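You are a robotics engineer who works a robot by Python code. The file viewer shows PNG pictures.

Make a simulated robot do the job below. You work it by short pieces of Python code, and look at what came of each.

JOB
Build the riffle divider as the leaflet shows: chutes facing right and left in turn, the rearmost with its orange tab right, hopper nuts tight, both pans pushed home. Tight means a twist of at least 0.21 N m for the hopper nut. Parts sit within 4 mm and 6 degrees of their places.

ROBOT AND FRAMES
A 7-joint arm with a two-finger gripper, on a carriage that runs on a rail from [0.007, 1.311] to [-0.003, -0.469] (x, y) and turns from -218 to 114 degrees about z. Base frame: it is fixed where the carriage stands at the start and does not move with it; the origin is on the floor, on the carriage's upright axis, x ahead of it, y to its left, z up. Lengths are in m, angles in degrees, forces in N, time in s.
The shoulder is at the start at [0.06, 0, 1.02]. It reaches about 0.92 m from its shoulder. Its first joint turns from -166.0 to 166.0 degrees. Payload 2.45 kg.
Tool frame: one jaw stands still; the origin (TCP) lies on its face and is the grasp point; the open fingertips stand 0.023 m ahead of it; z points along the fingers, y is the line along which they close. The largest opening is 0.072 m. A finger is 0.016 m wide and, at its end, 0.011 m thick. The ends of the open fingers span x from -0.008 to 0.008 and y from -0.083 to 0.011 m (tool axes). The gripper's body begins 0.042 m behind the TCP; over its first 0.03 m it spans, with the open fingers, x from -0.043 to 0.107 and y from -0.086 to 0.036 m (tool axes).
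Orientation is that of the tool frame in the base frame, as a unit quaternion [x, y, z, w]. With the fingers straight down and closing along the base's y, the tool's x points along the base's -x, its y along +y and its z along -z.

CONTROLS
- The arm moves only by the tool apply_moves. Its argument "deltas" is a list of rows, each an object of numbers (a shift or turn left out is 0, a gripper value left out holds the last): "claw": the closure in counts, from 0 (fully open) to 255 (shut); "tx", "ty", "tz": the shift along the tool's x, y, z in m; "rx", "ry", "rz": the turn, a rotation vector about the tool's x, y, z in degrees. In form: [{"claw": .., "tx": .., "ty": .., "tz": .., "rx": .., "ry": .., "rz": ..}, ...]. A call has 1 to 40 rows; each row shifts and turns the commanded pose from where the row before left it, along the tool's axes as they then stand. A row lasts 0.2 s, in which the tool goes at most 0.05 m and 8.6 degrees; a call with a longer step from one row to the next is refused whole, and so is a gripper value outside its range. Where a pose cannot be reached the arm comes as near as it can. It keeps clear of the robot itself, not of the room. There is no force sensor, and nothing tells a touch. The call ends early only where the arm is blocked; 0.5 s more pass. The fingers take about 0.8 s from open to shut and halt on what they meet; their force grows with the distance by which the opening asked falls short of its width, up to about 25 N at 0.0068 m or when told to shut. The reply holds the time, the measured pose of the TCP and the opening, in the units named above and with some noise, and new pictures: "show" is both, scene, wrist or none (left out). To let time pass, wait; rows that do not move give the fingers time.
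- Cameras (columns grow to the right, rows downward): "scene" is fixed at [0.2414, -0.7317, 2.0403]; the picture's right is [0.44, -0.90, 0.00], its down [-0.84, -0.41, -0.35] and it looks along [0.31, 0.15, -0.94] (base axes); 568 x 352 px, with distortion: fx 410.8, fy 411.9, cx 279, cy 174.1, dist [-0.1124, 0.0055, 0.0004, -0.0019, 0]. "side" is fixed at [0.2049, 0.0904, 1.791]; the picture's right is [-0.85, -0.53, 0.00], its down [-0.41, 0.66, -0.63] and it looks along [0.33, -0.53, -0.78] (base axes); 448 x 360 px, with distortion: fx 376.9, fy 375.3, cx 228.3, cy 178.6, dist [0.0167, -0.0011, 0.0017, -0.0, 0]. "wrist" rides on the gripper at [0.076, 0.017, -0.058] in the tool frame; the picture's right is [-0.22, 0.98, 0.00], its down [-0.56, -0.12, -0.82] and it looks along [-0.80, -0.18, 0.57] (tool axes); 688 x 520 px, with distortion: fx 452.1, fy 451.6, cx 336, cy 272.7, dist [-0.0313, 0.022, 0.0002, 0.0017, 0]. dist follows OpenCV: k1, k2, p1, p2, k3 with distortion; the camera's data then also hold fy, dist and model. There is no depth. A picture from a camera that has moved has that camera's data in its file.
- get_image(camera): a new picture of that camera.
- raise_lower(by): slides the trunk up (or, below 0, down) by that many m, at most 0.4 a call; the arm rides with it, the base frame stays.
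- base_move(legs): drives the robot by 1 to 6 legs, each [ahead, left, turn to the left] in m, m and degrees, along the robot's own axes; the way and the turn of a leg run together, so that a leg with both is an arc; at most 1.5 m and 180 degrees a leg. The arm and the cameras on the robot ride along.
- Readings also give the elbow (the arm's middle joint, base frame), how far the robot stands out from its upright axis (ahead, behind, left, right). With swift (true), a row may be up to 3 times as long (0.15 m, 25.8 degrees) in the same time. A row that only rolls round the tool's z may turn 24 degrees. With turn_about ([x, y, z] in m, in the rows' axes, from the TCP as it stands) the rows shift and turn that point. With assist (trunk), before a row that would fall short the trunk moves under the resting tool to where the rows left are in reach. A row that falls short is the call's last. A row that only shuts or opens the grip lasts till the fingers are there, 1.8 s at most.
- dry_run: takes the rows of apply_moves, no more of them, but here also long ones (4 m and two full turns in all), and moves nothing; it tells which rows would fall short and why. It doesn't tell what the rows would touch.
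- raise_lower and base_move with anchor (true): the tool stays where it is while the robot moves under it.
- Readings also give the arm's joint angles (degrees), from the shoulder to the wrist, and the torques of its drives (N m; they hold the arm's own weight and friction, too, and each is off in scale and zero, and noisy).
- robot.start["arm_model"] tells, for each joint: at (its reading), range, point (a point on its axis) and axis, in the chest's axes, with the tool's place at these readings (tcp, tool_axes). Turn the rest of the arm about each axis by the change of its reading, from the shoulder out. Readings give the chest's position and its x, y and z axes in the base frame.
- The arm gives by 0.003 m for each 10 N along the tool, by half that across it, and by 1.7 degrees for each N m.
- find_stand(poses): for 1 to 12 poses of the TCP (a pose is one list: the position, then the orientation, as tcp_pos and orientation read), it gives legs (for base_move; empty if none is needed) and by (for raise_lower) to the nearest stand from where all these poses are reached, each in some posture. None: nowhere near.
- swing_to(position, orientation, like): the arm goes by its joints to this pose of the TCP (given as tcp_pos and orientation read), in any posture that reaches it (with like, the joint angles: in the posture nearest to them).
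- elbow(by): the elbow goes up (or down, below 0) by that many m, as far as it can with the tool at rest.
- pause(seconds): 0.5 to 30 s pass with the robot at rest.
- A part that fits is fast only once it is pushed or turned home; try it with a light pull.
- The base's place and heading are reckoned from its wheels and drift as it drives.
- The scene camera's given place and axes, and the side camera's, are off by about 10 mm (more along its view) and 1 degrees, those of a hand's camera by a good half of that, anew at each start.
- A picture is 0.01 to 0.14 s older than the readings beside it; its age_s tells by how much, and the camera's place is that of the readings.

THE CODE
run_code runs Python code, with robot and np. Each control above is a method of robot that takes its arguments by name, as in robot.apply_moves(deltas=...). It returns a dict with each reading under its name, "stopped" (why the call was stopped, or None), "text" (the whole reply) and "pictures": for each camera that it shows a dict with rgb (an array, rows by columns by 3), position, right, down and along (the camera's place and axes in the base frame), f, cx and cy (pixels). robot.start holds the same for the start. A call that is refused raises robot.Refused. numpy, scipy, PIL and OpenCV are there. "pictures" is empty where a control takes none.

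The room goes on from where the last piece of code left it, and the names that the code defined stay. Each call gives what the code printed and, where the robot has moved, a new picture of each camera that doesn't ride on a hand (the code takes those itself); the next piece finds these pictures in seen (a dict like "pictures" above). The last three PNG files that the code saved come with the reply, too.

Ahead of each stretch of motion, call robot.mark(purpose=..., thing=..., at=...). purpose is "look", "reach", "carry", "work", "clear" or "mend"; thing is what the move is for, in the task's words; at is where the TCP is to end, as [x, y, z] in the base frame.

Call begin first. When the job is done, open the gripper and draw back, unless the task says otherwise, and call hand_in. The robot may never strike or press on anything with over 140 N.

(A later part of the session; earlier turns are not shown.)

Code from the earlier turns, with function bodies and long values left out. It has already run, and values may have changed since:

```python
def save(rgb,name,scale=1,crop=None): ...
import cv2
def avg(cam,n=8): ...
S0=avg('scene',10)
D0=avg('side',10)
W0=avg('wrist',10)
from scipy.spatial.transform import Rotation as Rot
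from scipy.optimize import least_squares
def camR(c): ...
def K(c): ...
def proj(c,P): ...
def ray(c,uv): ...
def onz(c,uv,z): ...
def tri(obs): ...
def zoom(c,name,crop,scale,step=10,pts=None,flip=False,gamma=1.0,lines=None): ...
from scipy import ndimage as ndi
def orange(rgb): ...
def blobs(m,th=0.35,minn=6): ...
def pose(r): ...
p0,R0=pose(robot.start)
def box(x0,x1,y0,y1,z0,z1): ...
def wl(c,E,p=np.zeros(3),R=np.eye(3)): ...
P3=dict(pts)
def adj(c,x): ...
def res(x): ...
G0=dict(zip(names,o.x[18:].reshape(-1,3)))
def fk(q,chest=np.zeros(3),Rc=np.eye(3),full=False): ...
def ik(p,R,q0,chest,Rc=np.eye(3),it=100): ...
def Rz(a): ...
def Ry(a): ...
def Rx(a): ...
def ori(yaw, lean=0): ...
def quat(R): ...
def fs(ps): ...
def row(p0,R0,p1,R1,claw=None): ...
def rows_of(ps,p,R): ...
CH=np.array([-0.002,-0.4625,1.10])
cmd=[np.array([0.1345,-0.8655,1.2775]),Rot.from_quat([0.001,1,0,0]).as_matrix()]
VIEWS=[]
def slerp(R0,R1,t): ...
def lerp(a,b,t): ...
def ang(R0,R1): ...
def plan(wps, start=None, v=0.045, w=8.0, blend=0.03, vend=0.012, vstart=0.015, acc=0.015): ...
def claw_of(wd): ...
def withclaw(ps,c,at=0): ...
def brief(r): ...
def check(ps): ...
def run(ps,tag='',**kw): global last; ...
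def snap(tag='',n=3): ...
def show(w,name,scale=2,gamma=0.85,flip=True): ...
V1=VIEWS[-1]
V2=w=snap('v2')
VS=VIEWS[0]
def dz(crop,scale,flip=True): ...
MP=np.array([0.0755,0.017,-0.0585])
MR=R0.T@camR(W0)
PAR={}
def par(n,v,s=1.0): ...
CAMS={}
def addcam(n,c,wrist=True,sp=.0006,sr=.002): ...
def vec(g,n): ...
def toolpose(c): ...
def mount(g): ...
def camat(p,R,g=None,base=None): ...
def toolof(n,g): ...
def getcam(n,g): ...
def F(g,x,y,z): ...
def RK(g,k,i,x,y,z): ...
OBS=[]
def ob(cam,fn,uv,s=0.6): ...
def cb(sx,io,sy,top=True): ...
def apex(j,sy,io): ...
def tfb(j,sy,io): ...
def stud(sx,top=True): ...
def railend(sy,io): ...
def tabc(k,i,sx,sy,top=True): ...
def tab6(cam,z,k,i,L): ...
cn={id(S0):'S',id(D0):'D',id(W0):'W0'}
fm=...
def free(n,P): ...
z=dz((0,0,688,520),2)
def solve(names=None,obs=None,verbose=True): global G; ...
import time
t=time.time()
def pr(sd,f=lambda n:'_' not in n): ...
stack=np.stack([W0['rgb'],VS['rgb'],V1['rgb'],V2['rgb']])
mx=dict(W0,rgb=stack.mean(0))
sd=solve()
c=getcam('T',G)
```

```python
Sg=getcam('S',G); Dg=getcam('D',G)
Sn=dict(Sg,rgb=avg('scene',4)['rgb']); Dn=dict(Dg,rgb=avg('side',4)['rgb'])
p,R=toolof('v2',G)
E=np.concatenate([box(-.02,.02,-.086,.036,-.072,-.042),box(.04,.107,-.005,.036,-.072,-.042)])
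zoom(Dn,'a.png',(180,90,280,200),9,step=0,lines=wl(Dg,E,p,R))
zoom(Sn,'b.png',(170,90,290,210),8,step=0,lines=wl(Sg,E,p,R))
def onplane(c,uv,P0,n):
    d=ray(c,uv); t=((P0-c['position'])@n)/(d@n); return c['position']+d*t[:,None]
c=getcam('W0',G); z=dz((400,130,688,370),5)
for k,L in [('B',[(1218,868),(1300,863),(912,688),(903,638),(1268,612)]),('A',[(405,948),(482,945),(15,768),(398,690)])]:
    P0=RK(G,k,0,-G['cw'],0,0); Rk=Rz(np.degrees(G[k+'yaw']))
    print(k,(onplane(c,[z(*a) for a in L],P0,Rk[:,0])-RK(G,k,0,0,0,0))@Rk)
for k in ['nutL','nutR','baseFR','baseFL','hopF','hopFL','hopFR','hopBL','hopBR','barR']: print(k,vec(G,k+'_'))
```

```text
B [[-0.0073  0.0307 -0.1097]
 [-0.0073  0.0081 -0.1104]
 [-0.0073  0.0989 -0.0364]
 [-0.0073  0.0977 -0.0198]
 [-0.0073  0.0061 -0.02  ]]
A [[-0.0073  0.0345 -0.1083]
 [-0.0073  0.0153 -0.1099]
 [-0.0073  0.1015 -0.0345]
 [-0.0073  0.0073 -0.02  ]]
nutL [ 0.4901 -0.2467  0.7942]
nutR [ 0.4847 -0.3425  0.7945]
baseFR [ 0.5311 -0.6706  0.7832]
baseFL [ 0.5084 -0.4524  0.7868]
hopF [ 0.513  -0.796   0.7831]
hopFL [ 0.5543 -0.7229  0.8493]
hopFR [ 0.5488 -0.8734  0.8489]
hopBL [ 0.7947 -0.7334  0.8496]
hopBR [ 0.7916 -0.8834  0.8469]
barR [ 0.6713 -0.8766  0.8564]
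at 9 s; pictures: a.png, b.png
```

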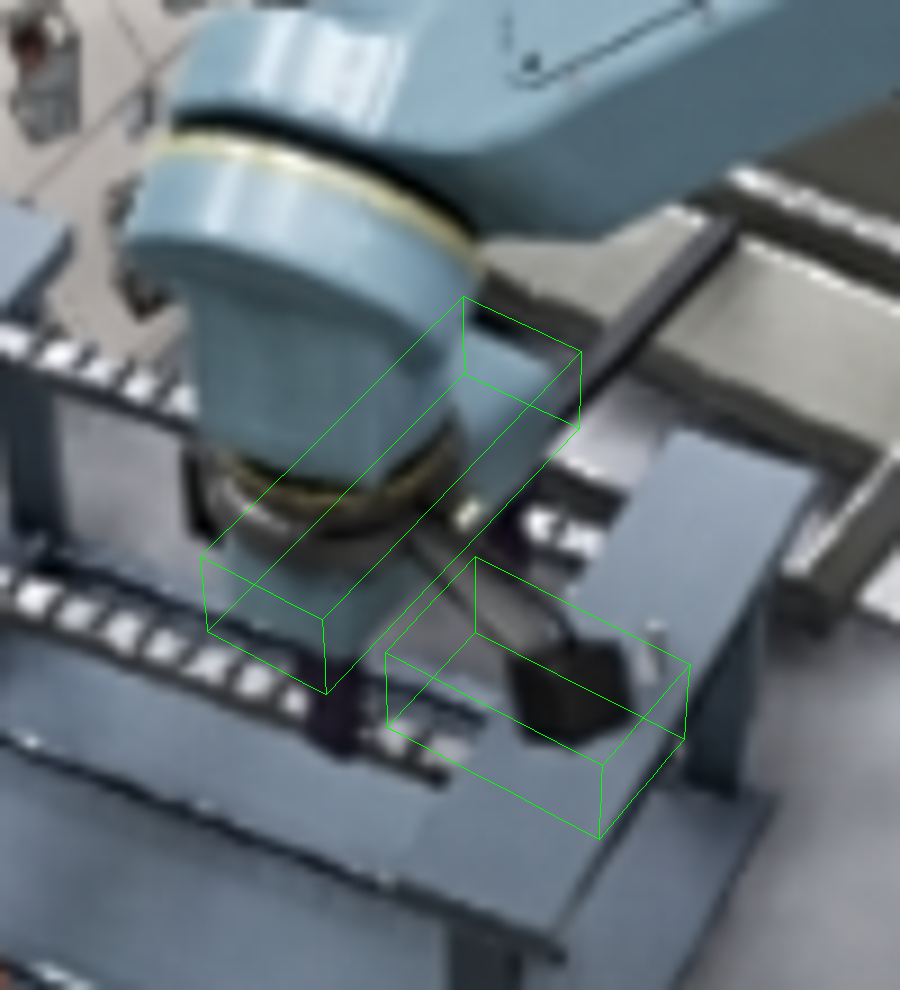

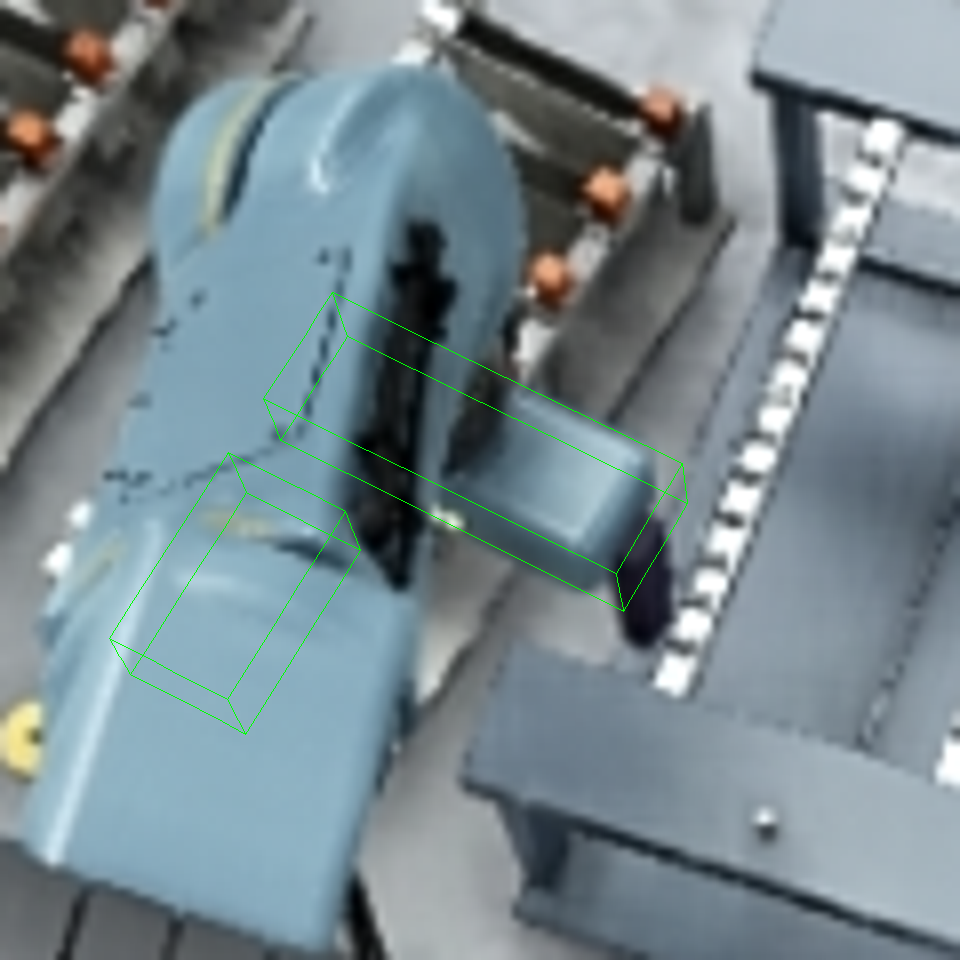

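```python
def surf(x0,x1,y0,y1,z0,z1,d=0.006):
    xs,ys,zs=[np.linspace(a,b,max(2,int(abs(b-a)/d)+2)) for a,b in((x0,x1),(y0,y1),(z0,z1))]
    X,Y,Z=np.meshgrid(xs,ys,zs,indexing='ij'); m=np.zeros(X.shape,bool)
    m[[0,-1]]=1; m[:,[0,-1]]=1; m[:,:,[0,-1]]=1
    return np.stack([X[m],Y[m],Z[m]],1)
th_=np.linspace(0,2*np.pi,30,endpoint=False)
def cyl(r,z0,z1,cx=0,cy=0): return np.array([[cx+r*np.cos(t),cy+r*np.sin(t),z] for t in th_ for z in np.linspace(z0,z1,int(abs(z1-z0)/.01)+2)])
def hand(wd):
    return {'fix':np.r_[surf(-.008,.008,0,.011,0,.023,.004),surf(-.008,.008,0,.014,-.042,0,.004)],
            'mov':np.r_[surf(-.008,.008,-wd-.011,-wd,0,.023,.004),surf(-.008,.008,-wd-.014,-wd,-.042,0,.004)],
            'housing':surf(-.02,.02,-.086,.03,-.075,-.042),
            'wrist':np.r_[cyl(.037,-.13,-.062),cyl(.06,-.24,-.13),surf(-.043,-.02,-.02,.02,-.09,-.055)],
            'cam':surf(.066,.107,0,.036,-.085,-.042)}
# chute frame: origin top centre of tab, +y toward the far lug
def chute_pts():
    P=[surf(-.0056,.0056,-.0062,.0062,-.02,0,.004),surf(-.005,.005,-.006,.113,-.026,-.02,.004)]
    b=surf(-.0075,.0075,.008,.099,-.11,-.02,.004); P.append(b[b[:,2]>=np.minimum(-.036,-.11+np.clip(b[:,1]-.031,0,1)*(.074/.068))])
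    t=np.linspace(0,1,20); P+= [np.c_[np.full(20,s*.0075),.031+.068*t,-.11+.074*t] for s in(-1,1)]
    return np.concatenate(P)
CPTS=chute_pts()
def obox(c,yaw,x0,x1,y0,y1,z0,z1):
    R=Rz(yaw); return (np.array(c,float)+R@np.array([(x0+x1)/2,(y0+y1)/2,(z0+z1)/2]),R,np.abs([x1-x0,y1-y0,z1-z0])/2)
TABLE=0.781
def rackpose(k,i): return RK(G,k,i,0,0,0),np.degrees(G[k+'yaw'])
TABY=0.0535
def slotpose(k):
    s=1 if k%2==0 else -1
    return F(G,(6.5-k)*G['pitch'],-s*TABY,G['ztop']+G['tabh']),np.degrees(G['fyaw'])+(0 if s>0 else 180)
INRACK={(k,i) for k in 'AB' for i in range(7)}; PLACED=[]; EXTRA={}
def env(skip=()):
    g=G; c=[g['fx'],g['fy'],0]; y=np.degrees(g['fyaw']); E={}
    E['table']=obox([0,0,0],0,.445,1.06,-1.17,.05,TABLE-.03,TABLE); E['wall']=obox([0,0,0],0,1.05,1.3,-1.5,.5,0,2)
    E['leaflet']=obox([0,0,0],0,.87,1.05,-1.16,-.69,TABLE,1.07)
    for s in(-1,1):
        E['bar%d'%s]=obox(c,y,s*g['xi'],s*g['xo'],-g['hw'],g['hw'],g['ztop']-g['cbt'],g['ztop'])
        E['rail%d'%s]=obox(c,y,-g['xi'],g['xi'],s*g['yri'],s*g['yro'],g['zr']-.014,g['zr']+g['th'])
        E['stud%d'%s]=obox(c,y,s*g['xs']-.003,s*g['xs']+.003,-.003,.003,g['ztop'],g['zs'])
        for t in(-1,1): E['post%d%d'%(s,t)]=obox(c,y,s*.138,s*.162,t*.092,t*.109,TABLE,g['ztop'])
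    for k in 'AB':
        cc=[g[k+'x'],g[k+'y'],0]; yy=np.degrees(g[k+'yaw'])
        E['rack%s0'%k]=obox(cc,yy,-.15,.15,-.006,.0055,TABLE,g['zt']-.02); E['rack%s1'%k]=obox(cc,yy,-.15,.15,.1015,.113,TABLE,g['zt']-.02)
    for nm,(T,ps) in [('%s%d'%ki,rackpose(*ki)) for ki in INRACK]+[('k%d'%k,slotpose(k)) for k in PLACED]:
        E['tab'+nm]=obox(T,ps,-.0056,.0056,-.0062,.0062,-.02,0); E['body'+nm]=obox(T,ps,-.0075,.0075,.008,.099,-.11,-.02)
    E.update(EXTRA)
    return {k:v for k,v in E.items() if not any(s in k for s in skip)}
def sdf(P,b):
    q=np.abs((P-b[0])@b[1])-b[2]; return np.linalg.norm(np.maximum(q,0),axis=1)+np.minimum(q.max(1),0)
def clear(ps,wd,held=None,skip=(),lim=0.012,start=None):
    E=env(skip); H=hand(wd)
    if held is not None: H['held']=held
    prev=start or cmd; out={}
    for i,e in enumerate(ps):
        for t in(.5,1):
            p,R=lerp(prev,e,t)
            for hn,P in H.items():
                Q=P@R.T+p; c=Q.mean(0); rad=np.linalg.norm(Q-c,axis=1).max()
                for en,b in E.items():
                    if sdf(c[None],b)[0]-rad>lim: continue
                    d=sdf(Q,b).min()
                    if d<out.get((hn,en),(lim,))[0]: out[(hn,en)]=(d,i)
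        prev=e
    sh=CH+[.06,0,0]; dist=max(np.linalg.norm(e[0]-e[1][:,2]*.1816-sh) for e in ps)
    return 'reach %.3f; '%dist+', '.join('%s-%s %.1f@%d'%(k[0],k[1],v[0]*1000,v[1]) for k,v in sorted(out.items(),key=lambda kv:kv[1][0])[:8])
def grasp(T,psi,side,lean,gap=0.0005,depth=0.006):
    R=ori(psi+(0 if side>0 else 180),lean)
    return T+[0,0,-depth]+R[:,1]*(G['ty']+gap)-R[:,2]*0.0135,R
def up(P,dz_,dy=0,dx=0): return (P[0]+[0,0,dz_]+P[1][:,1]*dy+np.array([dx,0,0]),P[1])
def fl(p): return [float(v) for v in p]
T,psi=rackpose('B',5); gp=grasp(T,psi,1,18); pre=up(gp,0.028,0.004)
ps=withclaw(plan([up(gp,0.075,0.006,-0.02),pre]),claw_of(0.028))
print(gp[0],clear(ps,0.028),check(ps))
print(clear(plan([gp],start=pre),0.028,start=pre))
robot.mark(purpose='reach',thing='first chute',at=fl(pre[0]))
run(ps,'pre0'); w=snap('pre0'); addcam('pre0',w)
def chute_lines(T,R):
    g=G; E=list(box(-g['tx'],g['tx'],-g['ty'],g['ty'],-g['tabh'],0)); h=-g['tabh']; cw=g['cw']; a,b=CA,CB
    E+=[[[s*cw,a,h],[s*cw,b,h]] for s in(-1,1)]+[[[-cw,y,h],[cw,y,h]] for y in(a,b)]
    for s in(-1,1):
        Q=[[s*cw,a,h],[s*cw,a,-.11],[s*cw,.031,-.11],[s*cw,b,-.036],[s*cw,b,h]]
        E+=[[Q[i],Q[i+1]] for i in range(4)]+[[[s*g['lw'],b,h],[s*g['lw'],g['cl'],h]]]
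    E+=[[[-g['lw'],g['cl'],h],[g['lw'],g['cl'],h]]]
    return np.array(E,float)@R.T+T
CA,CB=.008,.099
c=getcam('pre0',G)
L=sum([wl(c,chute_lines(rackpose('B',i)[0],Rz(psi))) for i in(5,6)],[])
zoom(w,'a.png',(0,0,688,520),2,step=0,flip=True,gamma=0.8,lines=L)
```

```text
[ 0.7543 -0.373   0.9139] reach 0.648; fix-tabB5 11.4@7 every row is in reach
reach 0.648; fix-tabB5 0.5@1, fix-bodyB5 2.5@1, fix-rackB0 2.8@1
pre0 8 rows t 11.4 tcp [ 0.7541 -0.3699  0.9423] err(mm) [-0.5 -0.9  0.4] rot(deg) [0.03 0.26 0.17] grip 0.0277 q [4.4, 61.5, 27.3, 68.2, -55.0, 49.1, 26.4] tq [-0.85, -27.48, 3.14, -5.61, -0.11, -0.28, -0.33] chest z 1.101 stopped None
Traceback (most recent call last):
  File "code20", line 85, in <module>
    c=getcam('pre0',G)
  File "code16", line 32, in getcam
    if wr: return camat(*toolof(n,g),g,c)
                         ~~~~~~^^^^^
  File "code16", line 28, in toolof
    c,_=CAMS[n]; p,R=toolpose(c); return p+vec(g,n+'_p'),Rot.from_rotvec(vec(g,n+'_r')).as_matrix()@R
                                           ~~~^^^^^^^^^^
  File "code16", line 21, in vec
    def vec(g,n): return np.array([g[n+'0'],g[n+'1'],g[n+'2']])
                                   ~^^^^^^^
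KeyError: 'pre0_p0'
at 11 s; pictures: scene, side
```

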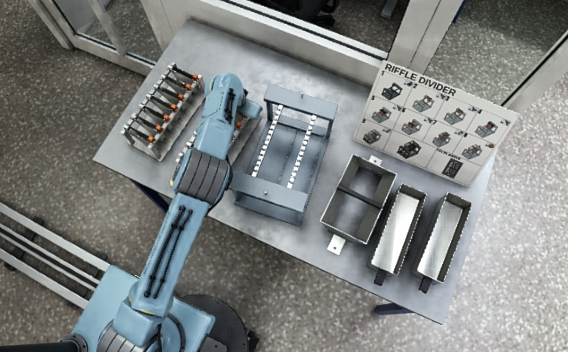

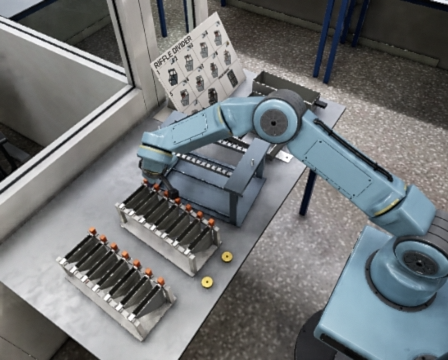

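```python
def addcam(n,c,wrist=True,sp=.0006,sr=.002):
    CAMS[n]=(c,wrist)
    for i in range(3):
        par('%s_p%d'%(n,i),0,sp); par('%s_r%d'%(n,i),0,sr); G['%s_p%d'%(n,i)]=0; G['%s_r%d'%(n,i)]=0
addcam('pre0',w)
c=getcam('pre0',G)
L=sum([wl(c,chute_lines(rackpose('B',i)[0],Rz(psi))) for i in(5,6)],[])
zoom(w,'a.png',(0,0,688,520),2,step=0,flip=True,gamma=0.8,lines=L)
zoom(w,'b.png',(220,0,500,220),5,flip=True,gamma=0.7)
print(toolpose(w)[0]-cmd[0],Rot.from_matrix(toolpose(w)[1]@cmd[1].T).as_rotvec(degrees=True))
```

```text
[ 0.001  -0.0003  0.0008] [0.0082 0.3521 0.2013]
at 11 s; pictures: a.png, b.png
```

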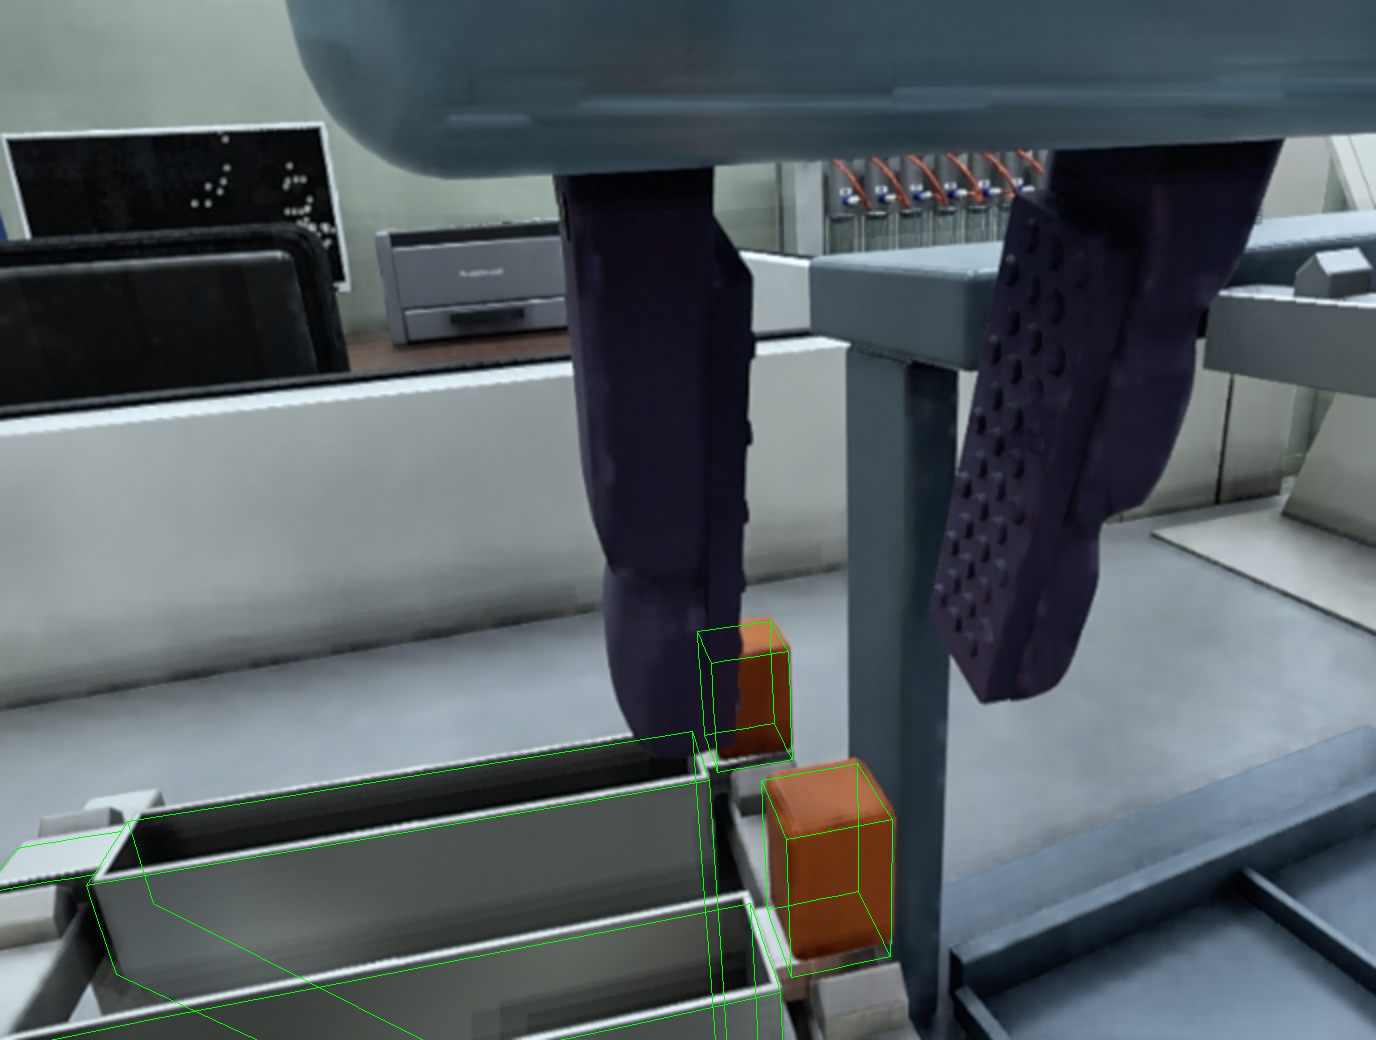

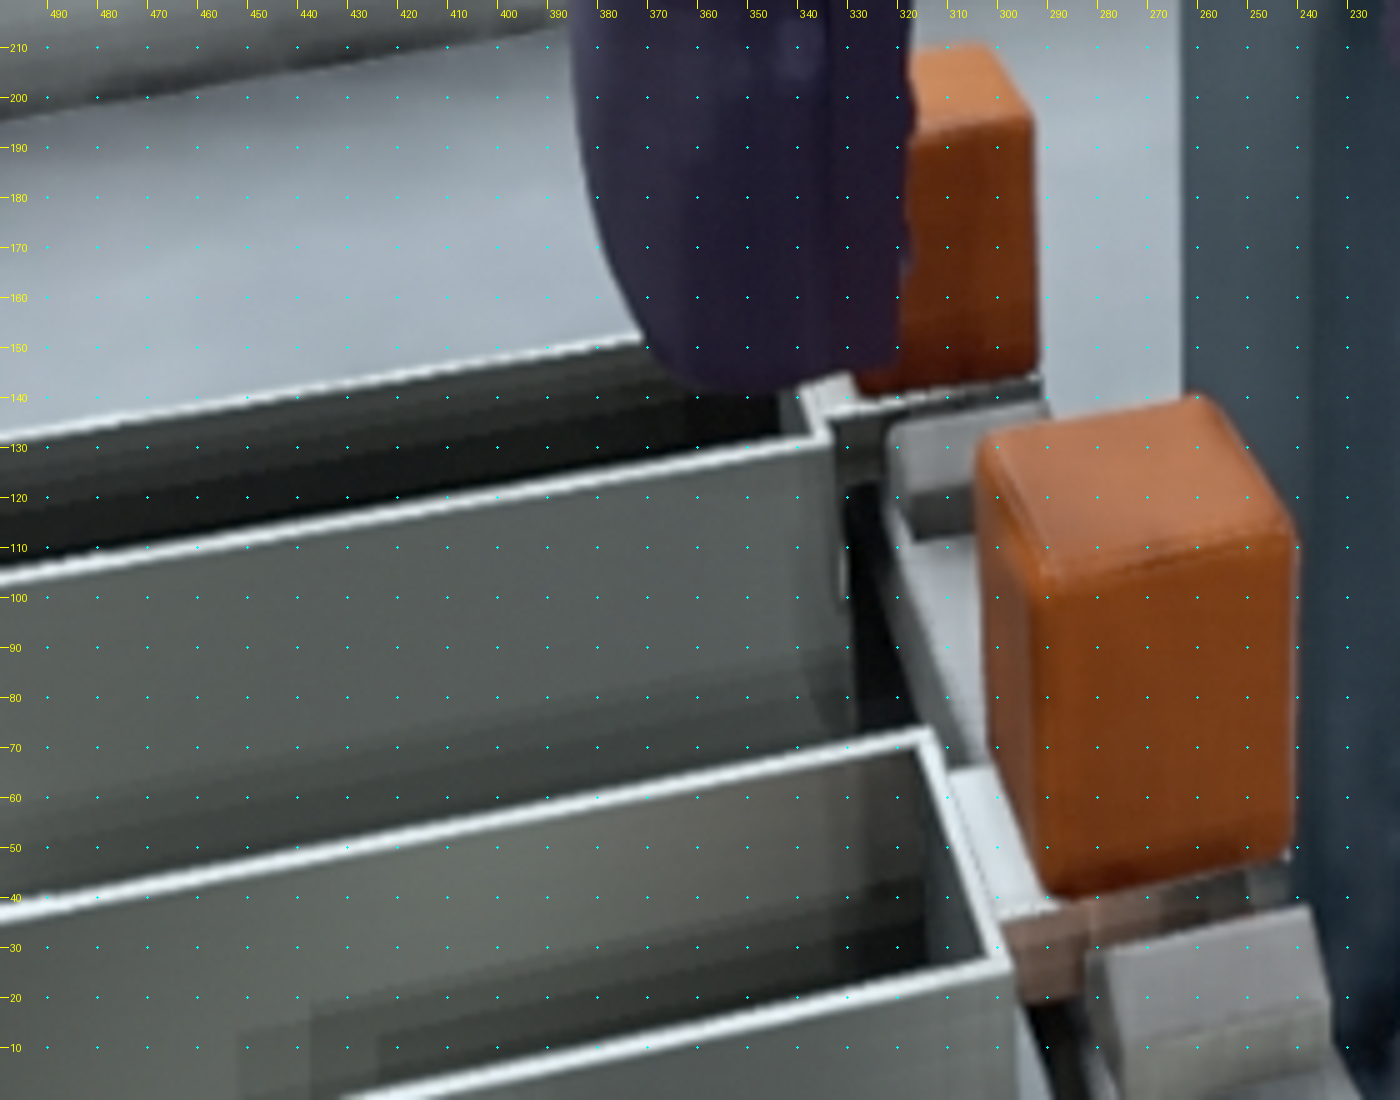

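```python
par('ca',.008); par('cb',.099); par('cwo',.0075)
def rim(k,i,sx,ny): return lambda g:RK(g,k,i,sx*g['cwo'],g[ny],-g['tabh'])
z=dz((220,0,500,220),5)
tab6('pre0',z,'B',5,[(975,432),(1208,392),(1303,524),(1038,575),(1043,905),(1292,858)])
tab6('pre0',z,'B',6,[None,(990,41),(1036,115),None,None,(1040,376)])
ob('pre0',rim('B',5,1,'ca'),z(932,728)); ob('pre0',rim('B',5,-1,'ca'),z(1012,968)); ob('pre0',rim('B',6,-1,'ca'),z(831,440))
z=dz((0,0,688,520),2)
ob('pre0',rim('B',6,-1,'cb'),z(89,885),1); ob('pre0',rim('B',6,1,'cb'),z(132,815),1)
ob('pre0',cb(1,'i',1),z(972,273),1.5); ob('pre0',cb(1,'o',1),z(812,259),1.5); ob('pre0',cb(1,'i',1,False),z(968,372),1.5)
ob('pre0',tfb(0,1,'o'),z(1333,297),1); ob('pre0',apex(0,1,'o'),z(1315,251),1)
ob('T',lambda g:np.array([g['fw'],-.0277-g['frec'],.023]),z(984,705),1.5)
ob('T',lambda g:np.array([-g['fw'],-.0277-g['frec'],.023]),z(927,615),2)
sd=solve(); pr(sd); pr(sd,lambda n:n[:4]=='pre0' or n[:2] in('B5','B6'))
p,R=toolof('pre0',G); print('true-cmd',p-cmd[0],Rot.from_matrix(R@cmd[1].T).as_rotvec(degrees=True))
```

```text
{'v2': 0.95, 'v1': 0.98, 'start2': 0.4, 'S': 0.46, 'D': 0.42, 'W0': 0.46, 'T': 0.37, 'pre0': 0.91}
fx 0.6911(0.7); fy -0.5445(0.6); fyaw 0.0994(1.7); ztop 0.9617(0.8); xi 0.1208(0.3); xo 0.1738(0.5); hw 0.1090(0.2); cbt 0.0151(0.3); zr 0.9555(0.7); yri 0.0470(0.3); yro 0.0578(0.1); pitch 0.0170(0.0); th 0.0061(0.2); tt 0.0031(0.1); yti 0.0481(0.1); xs 0.1604(0.5); zs 0.9862(0.8); zb 0.7920(1000.0); Bx 0.6747(0.9); By -0.3735(0.6); Byaw -0.0813(2.9); Ax 0.6868(1.4); Ay -0.1603(1.1); Ayaw -0.0669(4.9); rp 0.0421(0.1); zt 0.9073(0.8); tx 0.0055(0.1); ty 0.0062(0.1); tabh 0.0196(0.2); cl 0.1136(0.5); cl0 0.0054(0.6); cl1 0.0984(0.5); lw 0.0049(0.5); cw 0.0073(0.5); hp0 -0.0063(0.5); hr0 0.0007(1.3); hp1 0.0005(0.3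); hr1 0.0092(1.4); hp2 0.0023(0.7); hr2 -0.0114(1.7); fw 0.0076(0.2); frec 0.0006(0.2); fz1 -0.0306(0.5); fz2 -0.0234(0.5); fz3 0.0067(0.6); ca 0.0087(0.1); cb 0.0996(0.6); cwo 0.0080(0.1)
B5_x -0.0001(0.2); B5_y -0.0001(0.3); B6_x -0.0001(0.3); B6_y -0.0000(0.3); pre0_p0 -0.0004(0.5); pre0_r0 0.0010(1.6); pre0_p1 0.0003(0.5); pre0_r1 0.0005(1.8); pre0_p2 -0.0001(0.5); pre0_r2 -0.0012(1.7)
true-cmd [0.0006 0.0001 0.0007] [0.0663 0.3809 0.1349]
at 11 s; pictures: none, as the robot has not moved
```

```python
TABY=0.054; CA,CB=.0087,.0995; G['cw']=.008; PAR['cw'][0]=.008
T,psi=rackpose('B',5); gp=grasp(T,psi,1,18); gp=(gp[0]-[0.0004,0,0.0005],gp[1])
ps=plan([up(gp,0.006,0.002)+(0.004,),gp],v=0.015,vend=0.006)
ps=ps+[(gp[0],gp[1],255)]
print(len(ps),clear(ps,0.028))
robot.mark(purpose='reach',thing='first chute',at=fl(gp[0]))
run(ps,'grip0'); w=snap('grip0'); addcam('grip0',w)
c=getcam('grip0',G)
L=sum([wl(c,chute_lines(rackpose('B',i)[0],Rz(psi))) for i in(5,6)],[])
zoom(w,'a.png',(0,0,688,520),2,step=0,flip=True,gamma=0.8,lines=L)
print(toolpose(w)[0]-cmd[0],Rot.from_matrix(toolpose(w)[1]@cmd[1].T).as_rotvec(degrees=True))
```

```text
4 reach 0.648; fix-tabB5 0.5@2, fix-bodyB5 2.0@2, fix-rackB0 2.3@2, mov-tabB5 11.9@0
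grip0 4 rows t 12.9 tcp [ 0.7549 -0.3745  0.9125] err(mm) [ 0.5 -1.2 -1.1] rot(deg) [0.03 0.26 0.13] grip 0.0120 q [4.4, 63.9, 26.2, 68.2, -55.2, 46.0, 27.9] tq [-1.45, -27.52, 3.48, -5.67, -0.01, -0.19, -0.31] chest z 1.101 stopped None
[ 0.0013 -0.0003 -0.0005] [-0.0402  0.3915  0.1983]
at 13 s; pictures: scene, side, a.png
```

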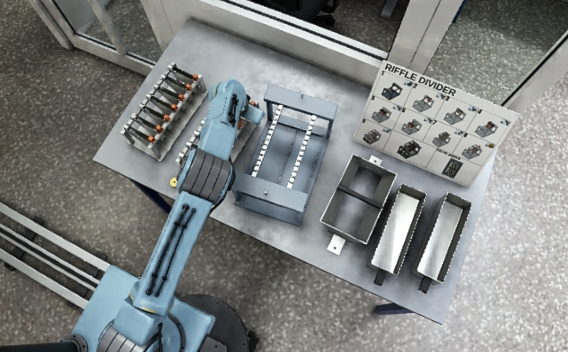

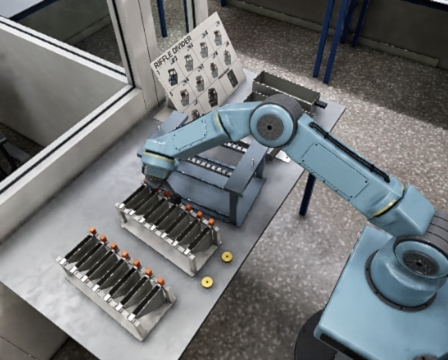

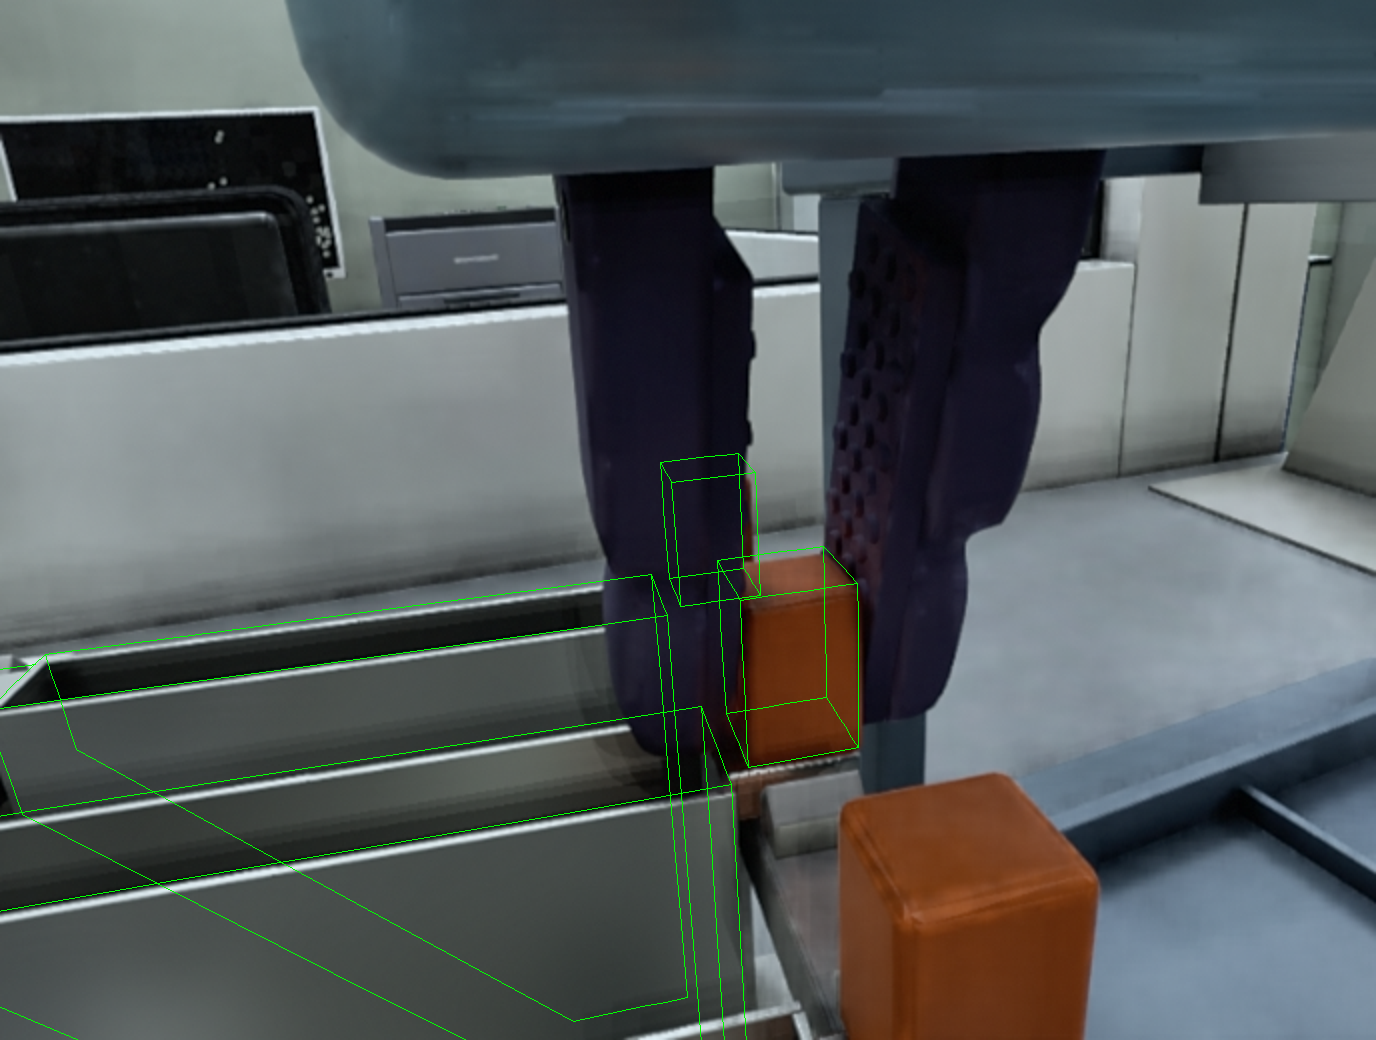

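```python
def gray(rgb): return rgb@np.array([.3,.5,.2])
def handmask(wd,margin=5):
    c=getcam('T',G); m=np.zeros((520,688),np.uint8)
    for b in [(-.008,.008,0,.011,0,.024),(-.008,.008,0,.014,-.045,0),(-.008,.008,-wd-.011,-wd,0,.024),(-.008,.008,-wd-.016,-wd,-.045,0)]:
        uv=proj(c,box(*b).reshape(-1,3)); cv2.fillConvexPoly(m,cv2.convexHull(np.round(uv).astype(np.int32)),1)
    m[430:,:560]=1
    return ndi.binary_dilation(m,iterations=margin) if margin else m>0
def match(w,cam,T,R,edges,search,mask=None):
    # edges: (P0,P1,kind,n); kind 'ridge', 'orange', 'step', '+', '-'
    gr=ndi.gaussian_filter(gray(w['rgb']),0.6); rgb=w['rgb']
    og=ndi.gaussian_filter((rgb[...,0]-rgb[...,2])/(rgb[...,0]+rgb[...,2]+12),0.6)
    out=[]; s=np.arange(-search-4,search+4.01,0.25)
    for ei,(a,b,kind,n) in enumerate(edges):
        a,b=np.array(a,float),np.array(b,float); P=a+(b-a)*((np.arange(n)+.5)/n)[:,None]
        Xc=(P@R.T+T-cam['position'])@camR(cam)
        uv=proj(cam,P@R.T+T); d=proj(cam,(P+(b-a)*1e-3)@R.T+T)-uv; d/=np.linalg.norm(d,axis=1,keepdims=True); nn=np.c_[-d[:,1],d[:,0]]
        for i in range(n):
            u,v=uv[i]
            if Xc[i,2]<0.02 or abs(Xc[i,0]/Xc[i,2])>1 or not(4<u<683 and 4<v<515) or (mask is not None and mask[int(v),int(u)]): continue
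            img=og if kind=='orange' else gr
            pf=np.mean([ndi.map_coordinates(img,[v+s*nn[i,1]+t*d[i,1],u+s*nn[i,0]+t*d[i,0]],order=1,mode='nearest') for t in(-2,-1,0,1,2)],0)
            if kind=='ridge': sc=pf-np.maximum(np.roll(pf,14),np.roll(pf,-14)); sc=ndi.gaussian_filter1d(sc,2); th=15
            else:
                sc=ndi.gaussian_filter1d(pf,2,order=1)*4; sc={'+':sc,'-':-sc}.get(kind,np.abs(sc)); th=0.04 if kind=='orange' else 3.5
            ok=np.abs(s)<=search; sc2=np.where(ok,sc*(1-0.4*(s/search)**2),-1e9); j=np.argmax(sc2)
            while 0<j<len(s)-1 and max(sc[j-1],sc[j+1])>sc[j]: j+=1 if sc[j+1]>sc[j-1] else -1
            if sc[j]<th or abs(s[j])>search: continue
            den=sc[j-1]-2*sc[j]+sc[j+1]; o=s[j]+(0.125*(sc[j-1]-sc[j+1])/den if den<0 else 0)
            out.append((P[i],uv[i]+o*nn[i],nn[i],ei))
    return out
def fitpose(w,cam,T0,R0_,edges,sp,sr,mask=None,searches=(10,5,3),sig=1.0,pivot=None):
    # small correction of a model pose (in the model's own axes), with priors sp (m) and sr (deg)
    x=np.zeros(6); sg=np.r_[np.broadcast_to(sp,3),np.radians(np.broadcast_to(sr,3))]
    pv=np.zeros(3) if pivot is None else np.array(pivot,float)
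    def ps_(x):
        R=R0_@Rot.from_rotvec(x[3:]).as_matrix(); return T0+R0_@(x[:3]+pv)-R@pv,R
    for se in searches:
        M=match(w,cam,*ps_(x),edges,se,mask)
        P=np.array([m[0] for m in M]); U=np.array([m[1] for m in M]); N=np.array([m[2] for m in M])
        def e(x):
            T,R=ps_(x); return ((proj(cam,P@R.T+T)-U)*N).sum(1)
        def res(x):
            r=e(x)/sig; return np.r_[np.sign(r)*np.sqrt(np.log1p(r*r)),x/sg]
        o=least_squares(res,x,x_scale=sg); x=o.x
    sd=np.sqrt(np.diag(np.linalg.inv(o.jac.T@o.jac)))
    info='n %d med %.2f px; shift mm %s (sd %s) turn deg %s (sd %s)'%(len(M),np.median(np.abs(e(x))),np.round(x[:3]*1000,1),np.round(sd[:3]*1000,1),np.round(np.degrees(x[3:]),2),np.round(np.degrees(sd[3:]),2))
    return ps_(x)+(info,U)
def chute_edges(side,tab=True,far=True):
    # side: sign of the chute's x that faces the camera
    h=-G['tabh']; x=.0076; tx,ty=G['tx'],G['ty']
    E=[([s*x,CA+.001,h],[s*x,CB-.001,h],'ridge',24) for s in(-1,1)]
    if tab:
        E+=[([-side*(tx-.0003),-.004,-.0003],[-side*(tx-.0003),.004,-.0003],'orange',6),([side*(tx-.0003),-.0045,h+.0003],[side*(tx-.0003),.0045,h+.0003],'orange',6)]
    return E
def rel(p,R,T,Rc): return R.T@(T-p),R.T@Rc
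def inhand(w,H,sp=(.0007,.0004,.0007),sr=(.6,.6,.8),extra=()):
    cam=getcam('T',G); side=np.sign((H[1].T@(cam['position']-H[0]))[0])
    T,R,info,U=fitpose(w,cam,H[0],H[1],chute_edges(side)+list(extra),sp,sr,handmask(w['grip'],2))
    print('in hand:',info); return (T,R),U
p,R=toolof('grip0',G); H=rel(p,R,T,Rz(psi)); H[0][1]=-0.006
H0,U=inhand(w,H); print(H0[0],Rot.from_matrix(ori(0,18)@H0[1]).as_rotvec(degrees=True))
def place_pose(k,H,off=(0,0,0)):
    T,ps=slotpose(k); Rc=Rz(ps); T=T+Rz(np.degrees(G['fyaw']))@np.array(off,float)
    R=Rc@H[1].T; return T-R@H[0],R
def held(H): return CPTS@H[1].T+H[0]
INRACK.discard(('B',5))
def carry_path(k,H,gp,Rc,mid=None):
    s=1 if k%2==0 else -1; ey=Rc[:,1]
    hov=place_pose(k,H,(-.003,s*.002,.018)); top=place_pose(k,H,(-.022,s*.005,.106))
    lift=(gp[0]+ey*.003+[0,0,.10],gp[1])
    return [(gp[0]+[0,0,.02],gp[1],.005),lift+(.03,)],top,hov
a,top,hov=carry_path(0,H0,gp,Rz(psi))
wp=a+[(np.array([0.755,-0.385,1.10]),slerp(gp[1],top[1],.2),.05),(top[0]+[0,0,.008],top[1],.03),place_pose(0,H0,(-.008,.004,.055))+(.02,),hov]
ps=plan(wp,v=0.04,vstart=0.008,vend=0.008,acc=0.008)
print(len(ps),clear(ps[3:],0.012,held(H0),start=ps[2]),check(ps))
zoom(w,'a.png',(0,0,688,520),2,step=0,flip=True,gamma=0.8,lines=wl(getcam('T',G),chute_lines(*H0)),pts=U)
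```

```text
in hand: n 46 med 0.38 px; shift mm [-1.2 -0.  -0.1] (sd [0.4 0.4 0.3]) turn deg [0.03 0.23 0.25] (sd [0.38 0.37 0.54])
[-0.0001 -0.006   0.0063] [ 0.0991 -0.1528  0.0534]
16 reach 0.702; held-rail1 1.8@12, held-rail-1 3.0@12, held-rackB0 4.8@0, held-bar1 6.1@12 every row is in reach
at 13 s; pictures: scene, side, a.png
```

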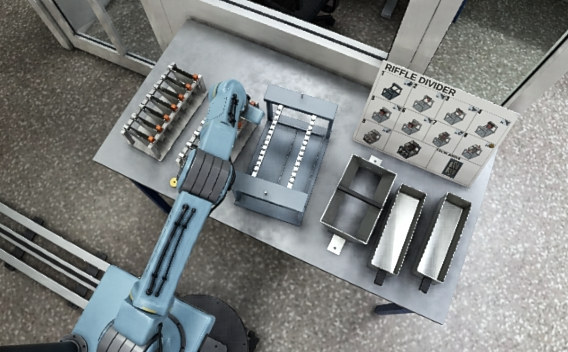

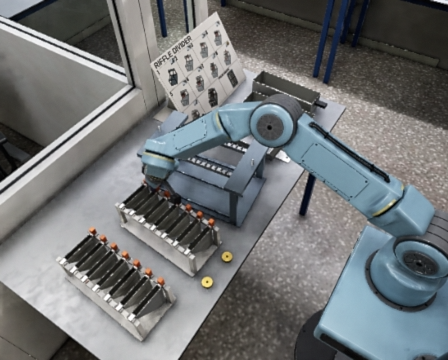

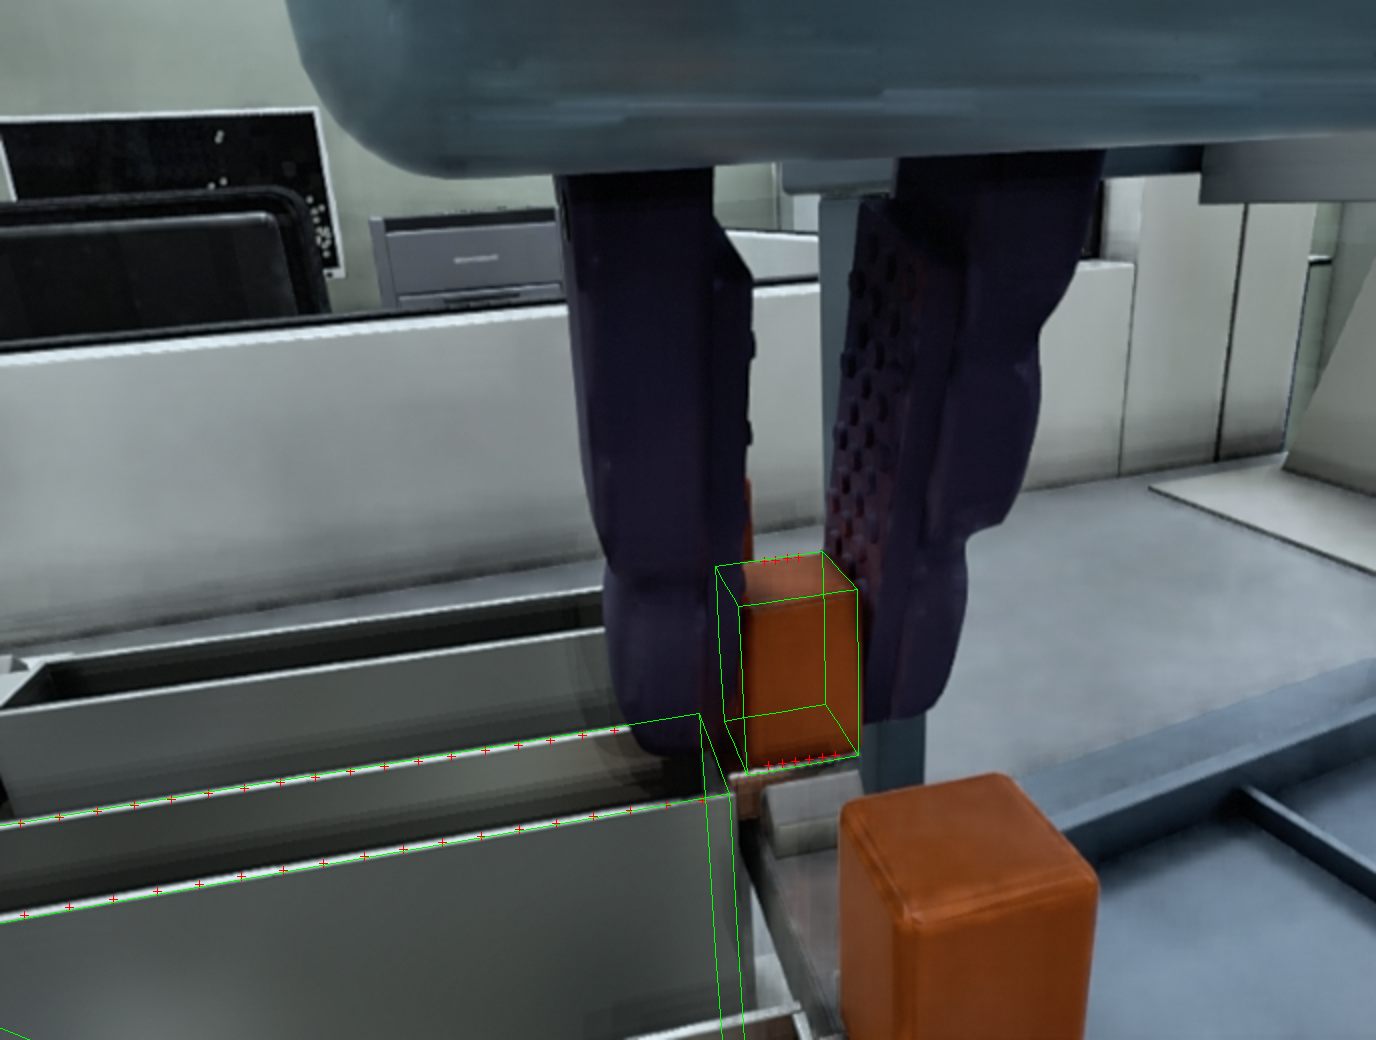

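```python
top=place_pose(0,H0,(-.018,.005,.095))
wp=a+[(np.array([0.755,-0.385,1.105]),slerp(gp[1],top[1],.2),.05),(top[0]+[0,.01,.018],top[1],.03),top]
ps=plan(wp,v=0.04,vstart=0.008,vend=0.012,acc=0.008)
print(len(ps),clear(ps[1:],0.012,held(H0),start=ps[0],lim=0.02))
robot.mark(purpose='carry',thing='first chute',at=fl(place_pose(0,H0)[0]))
run(ps,'top0'); w=snap('top0'); addcam('top0',w)
H1,U=inhand(w,H0,sp=(.0003,.0003,.0003),sr=(1,1,1))
def frame_lines(js=range(13)):
    g=G; E=[]
    for s in(-1,1):
        E+=list(box(s*g['xi'],s*g['xo'],-g['hw'],g['hw'],g['ztop']-g['cbt'],g['ztop']))
        E+=[[[-g['xi'],s*y,g['zr']],[g['xi'],s*y,g['zr']]] for y in(g['yri'],g['yro'])]
        E+=[[[s*g['xs'],0,g['ztop']],[s*g['xs'],0,g['zs']]]]
        for j in js:
            x=(6-j)*g['pitch']; E+=[[[x,s*g['yti'],g['zr']+g['th']],[x,s*g['yro'],g['zr']+g['th']]]]
    return np.array(E,float)@Rz(np.degrees(g['fyaw'])).T+[g['fx'],g['fy'],0]
def vis(c,E):
    return [e for e in E if all(((P-c['position'])@camR(c))[2]>0.02 and abs(((P-c['position'])@camR(c))[0]/((P-c['position'])@camR(c))[2])<1.6 for P in e)]
c=getcam('top0',G)
zoom(w,'a.png',(0,0,688,520),2,step=0,flip=True,gamma=0.8,lines=wl(getcam('T',G),chute_lines(*H1))+wl(c,vis(c,frame_lines())),pts=U)
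print(toolpose(w)[0]-cmd[0],Rot.from_matrix(toolpose(w)[1]@cmd[1].T).as_rotvec(degrees=True))
```

```text
13 reach 0.701; held-rackB1 3.3@0, held-rackB0 3.3@0, held-rail-1 7.7@11
top0 13 rows t 16.1 tcp [ 0.7859 -0.5789  1.0824] err(mm) [ 0.9 -0.5  0.2] rot(deg) [-0.01 -0.23 -0.44] grip 0.0120 q [22.3, 59.3, 34.7, 47.9, -49.3, 72.4, -22.7] tq [-1.38, -29.23, 3.07, -6.54, 0.01, -0.35, -0.28] chest z 1.101 stopped None
in hand: n 46 med 0.16 px; shift mm [-0.2 -0.   0. ] (sd [0.2 0.3 0.2]) turn deg [ 0.21 -0.06  0.2 ] (sd [0.5  0.43 0.71])
[-0.     -0.0015 -0.0014] [-0.0919 -0.0682 -0.2782]
at 16 s; pictures: scene, side, a.png
```

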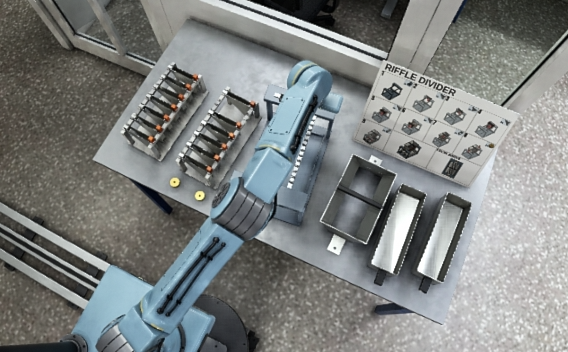

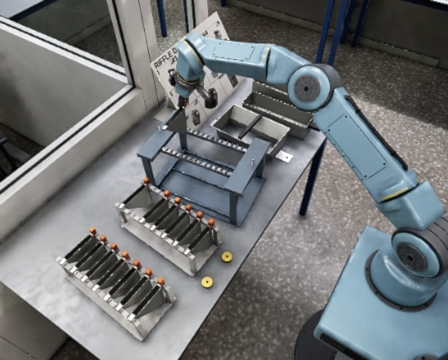

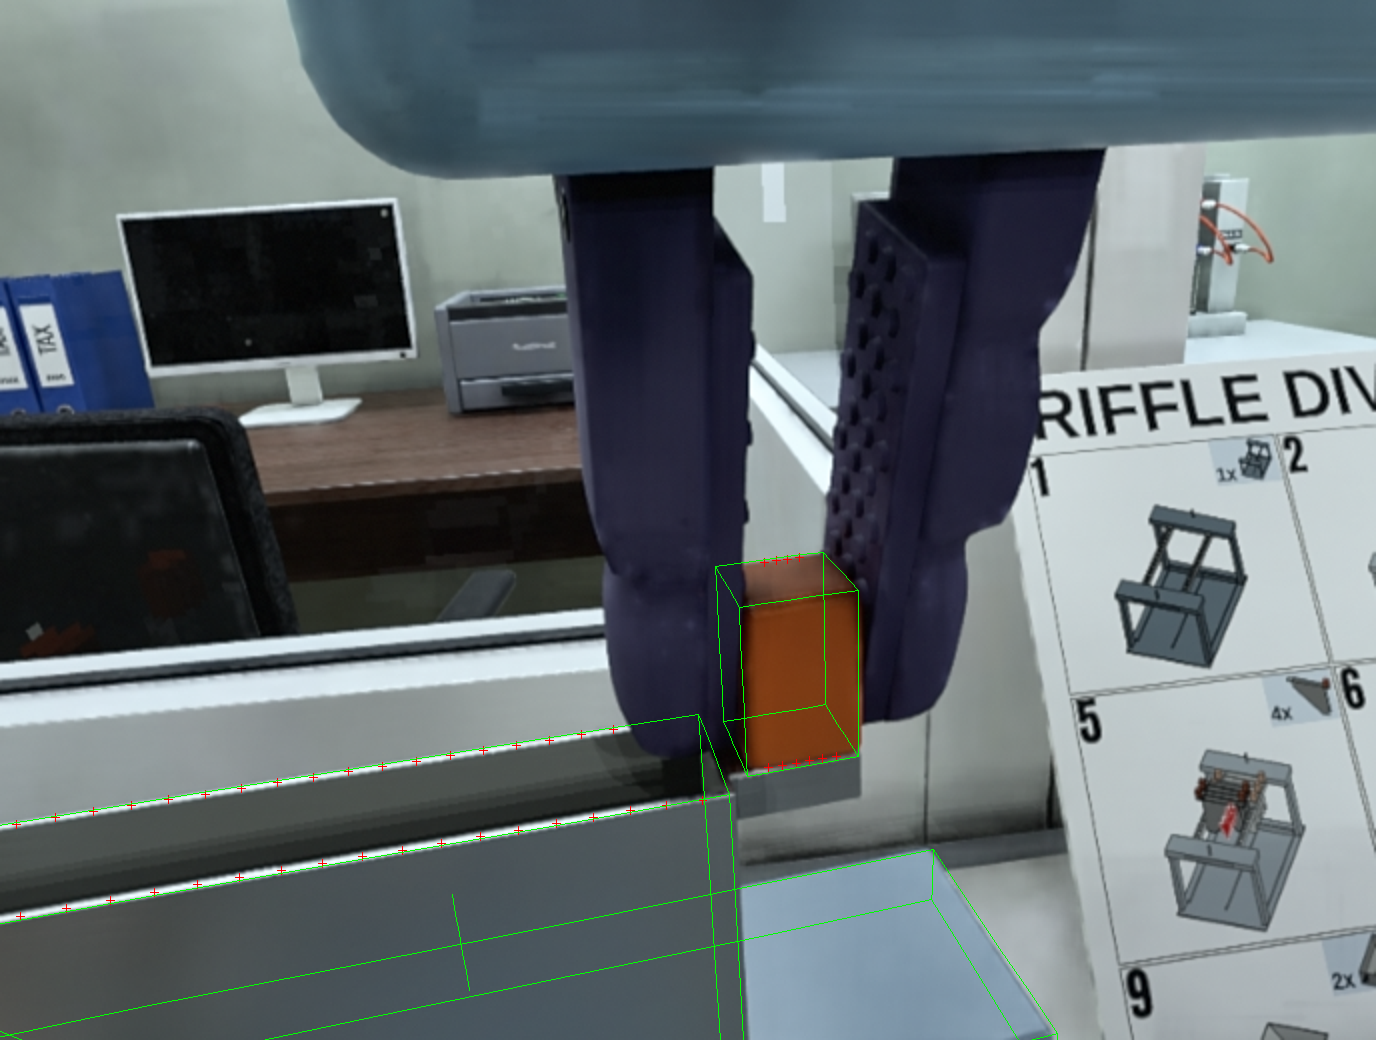

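```python
H=H1
hov=place_pose(0,H,(-.002,.0012,.016))
ps=plan([place_pose(0,H,(-.007,.004,.05))+(.02,),hov],v=0.03,vend=0.008,acc=0.008)
print(len(ps),clear(ps,0.012,held(H)))
run(ps,'hov0'); w=snap('hov0'); addcam('hov0',w)
c=getcam('hov0',G)
zoom(w,'a.png',(0,0,688,520),2,step=0,flip=True,gamma=0.8,lines=wl(getcam('T',G),chute_lines(*H))+wl(c,vis(c,frame_lines())))
zoom(w,'b.png',(0,0,400,260),3.5,flip=True,gamma=0.8)
print(toolpose(w)[0]-cmd[0],Rot.from_matrix(toolpose(w)[1]@cmd[1].T).as_rotvec(degrees=True))
```

```text
5 reach 0.703; held-rail1 0.8@4, held-rail-1 2.2@4, held-bar1 5.1@4
hov0 5 rows t 17.4 tcp [ 0.8029 -0.5819  1.0027] err(mm) [ 1.3 -1.4 -0.5] rot(deg) [ 0.29 -0.15 -0.11] grip 0.0120 q [21.4, 67.4, 35.4, 44.7, -51.3, 67.1, -20.5] tq [-0.19, -29.46, 2.93, -6.26, -0.15, -0.49, -0.27] chest z 1.100 stopped None
[ 0.0031 -0.0019 -0.0009] [ 0.2394 -0.0717 -0.1413]
at 17 s; pictures: scene, side, a.png, b.png
```

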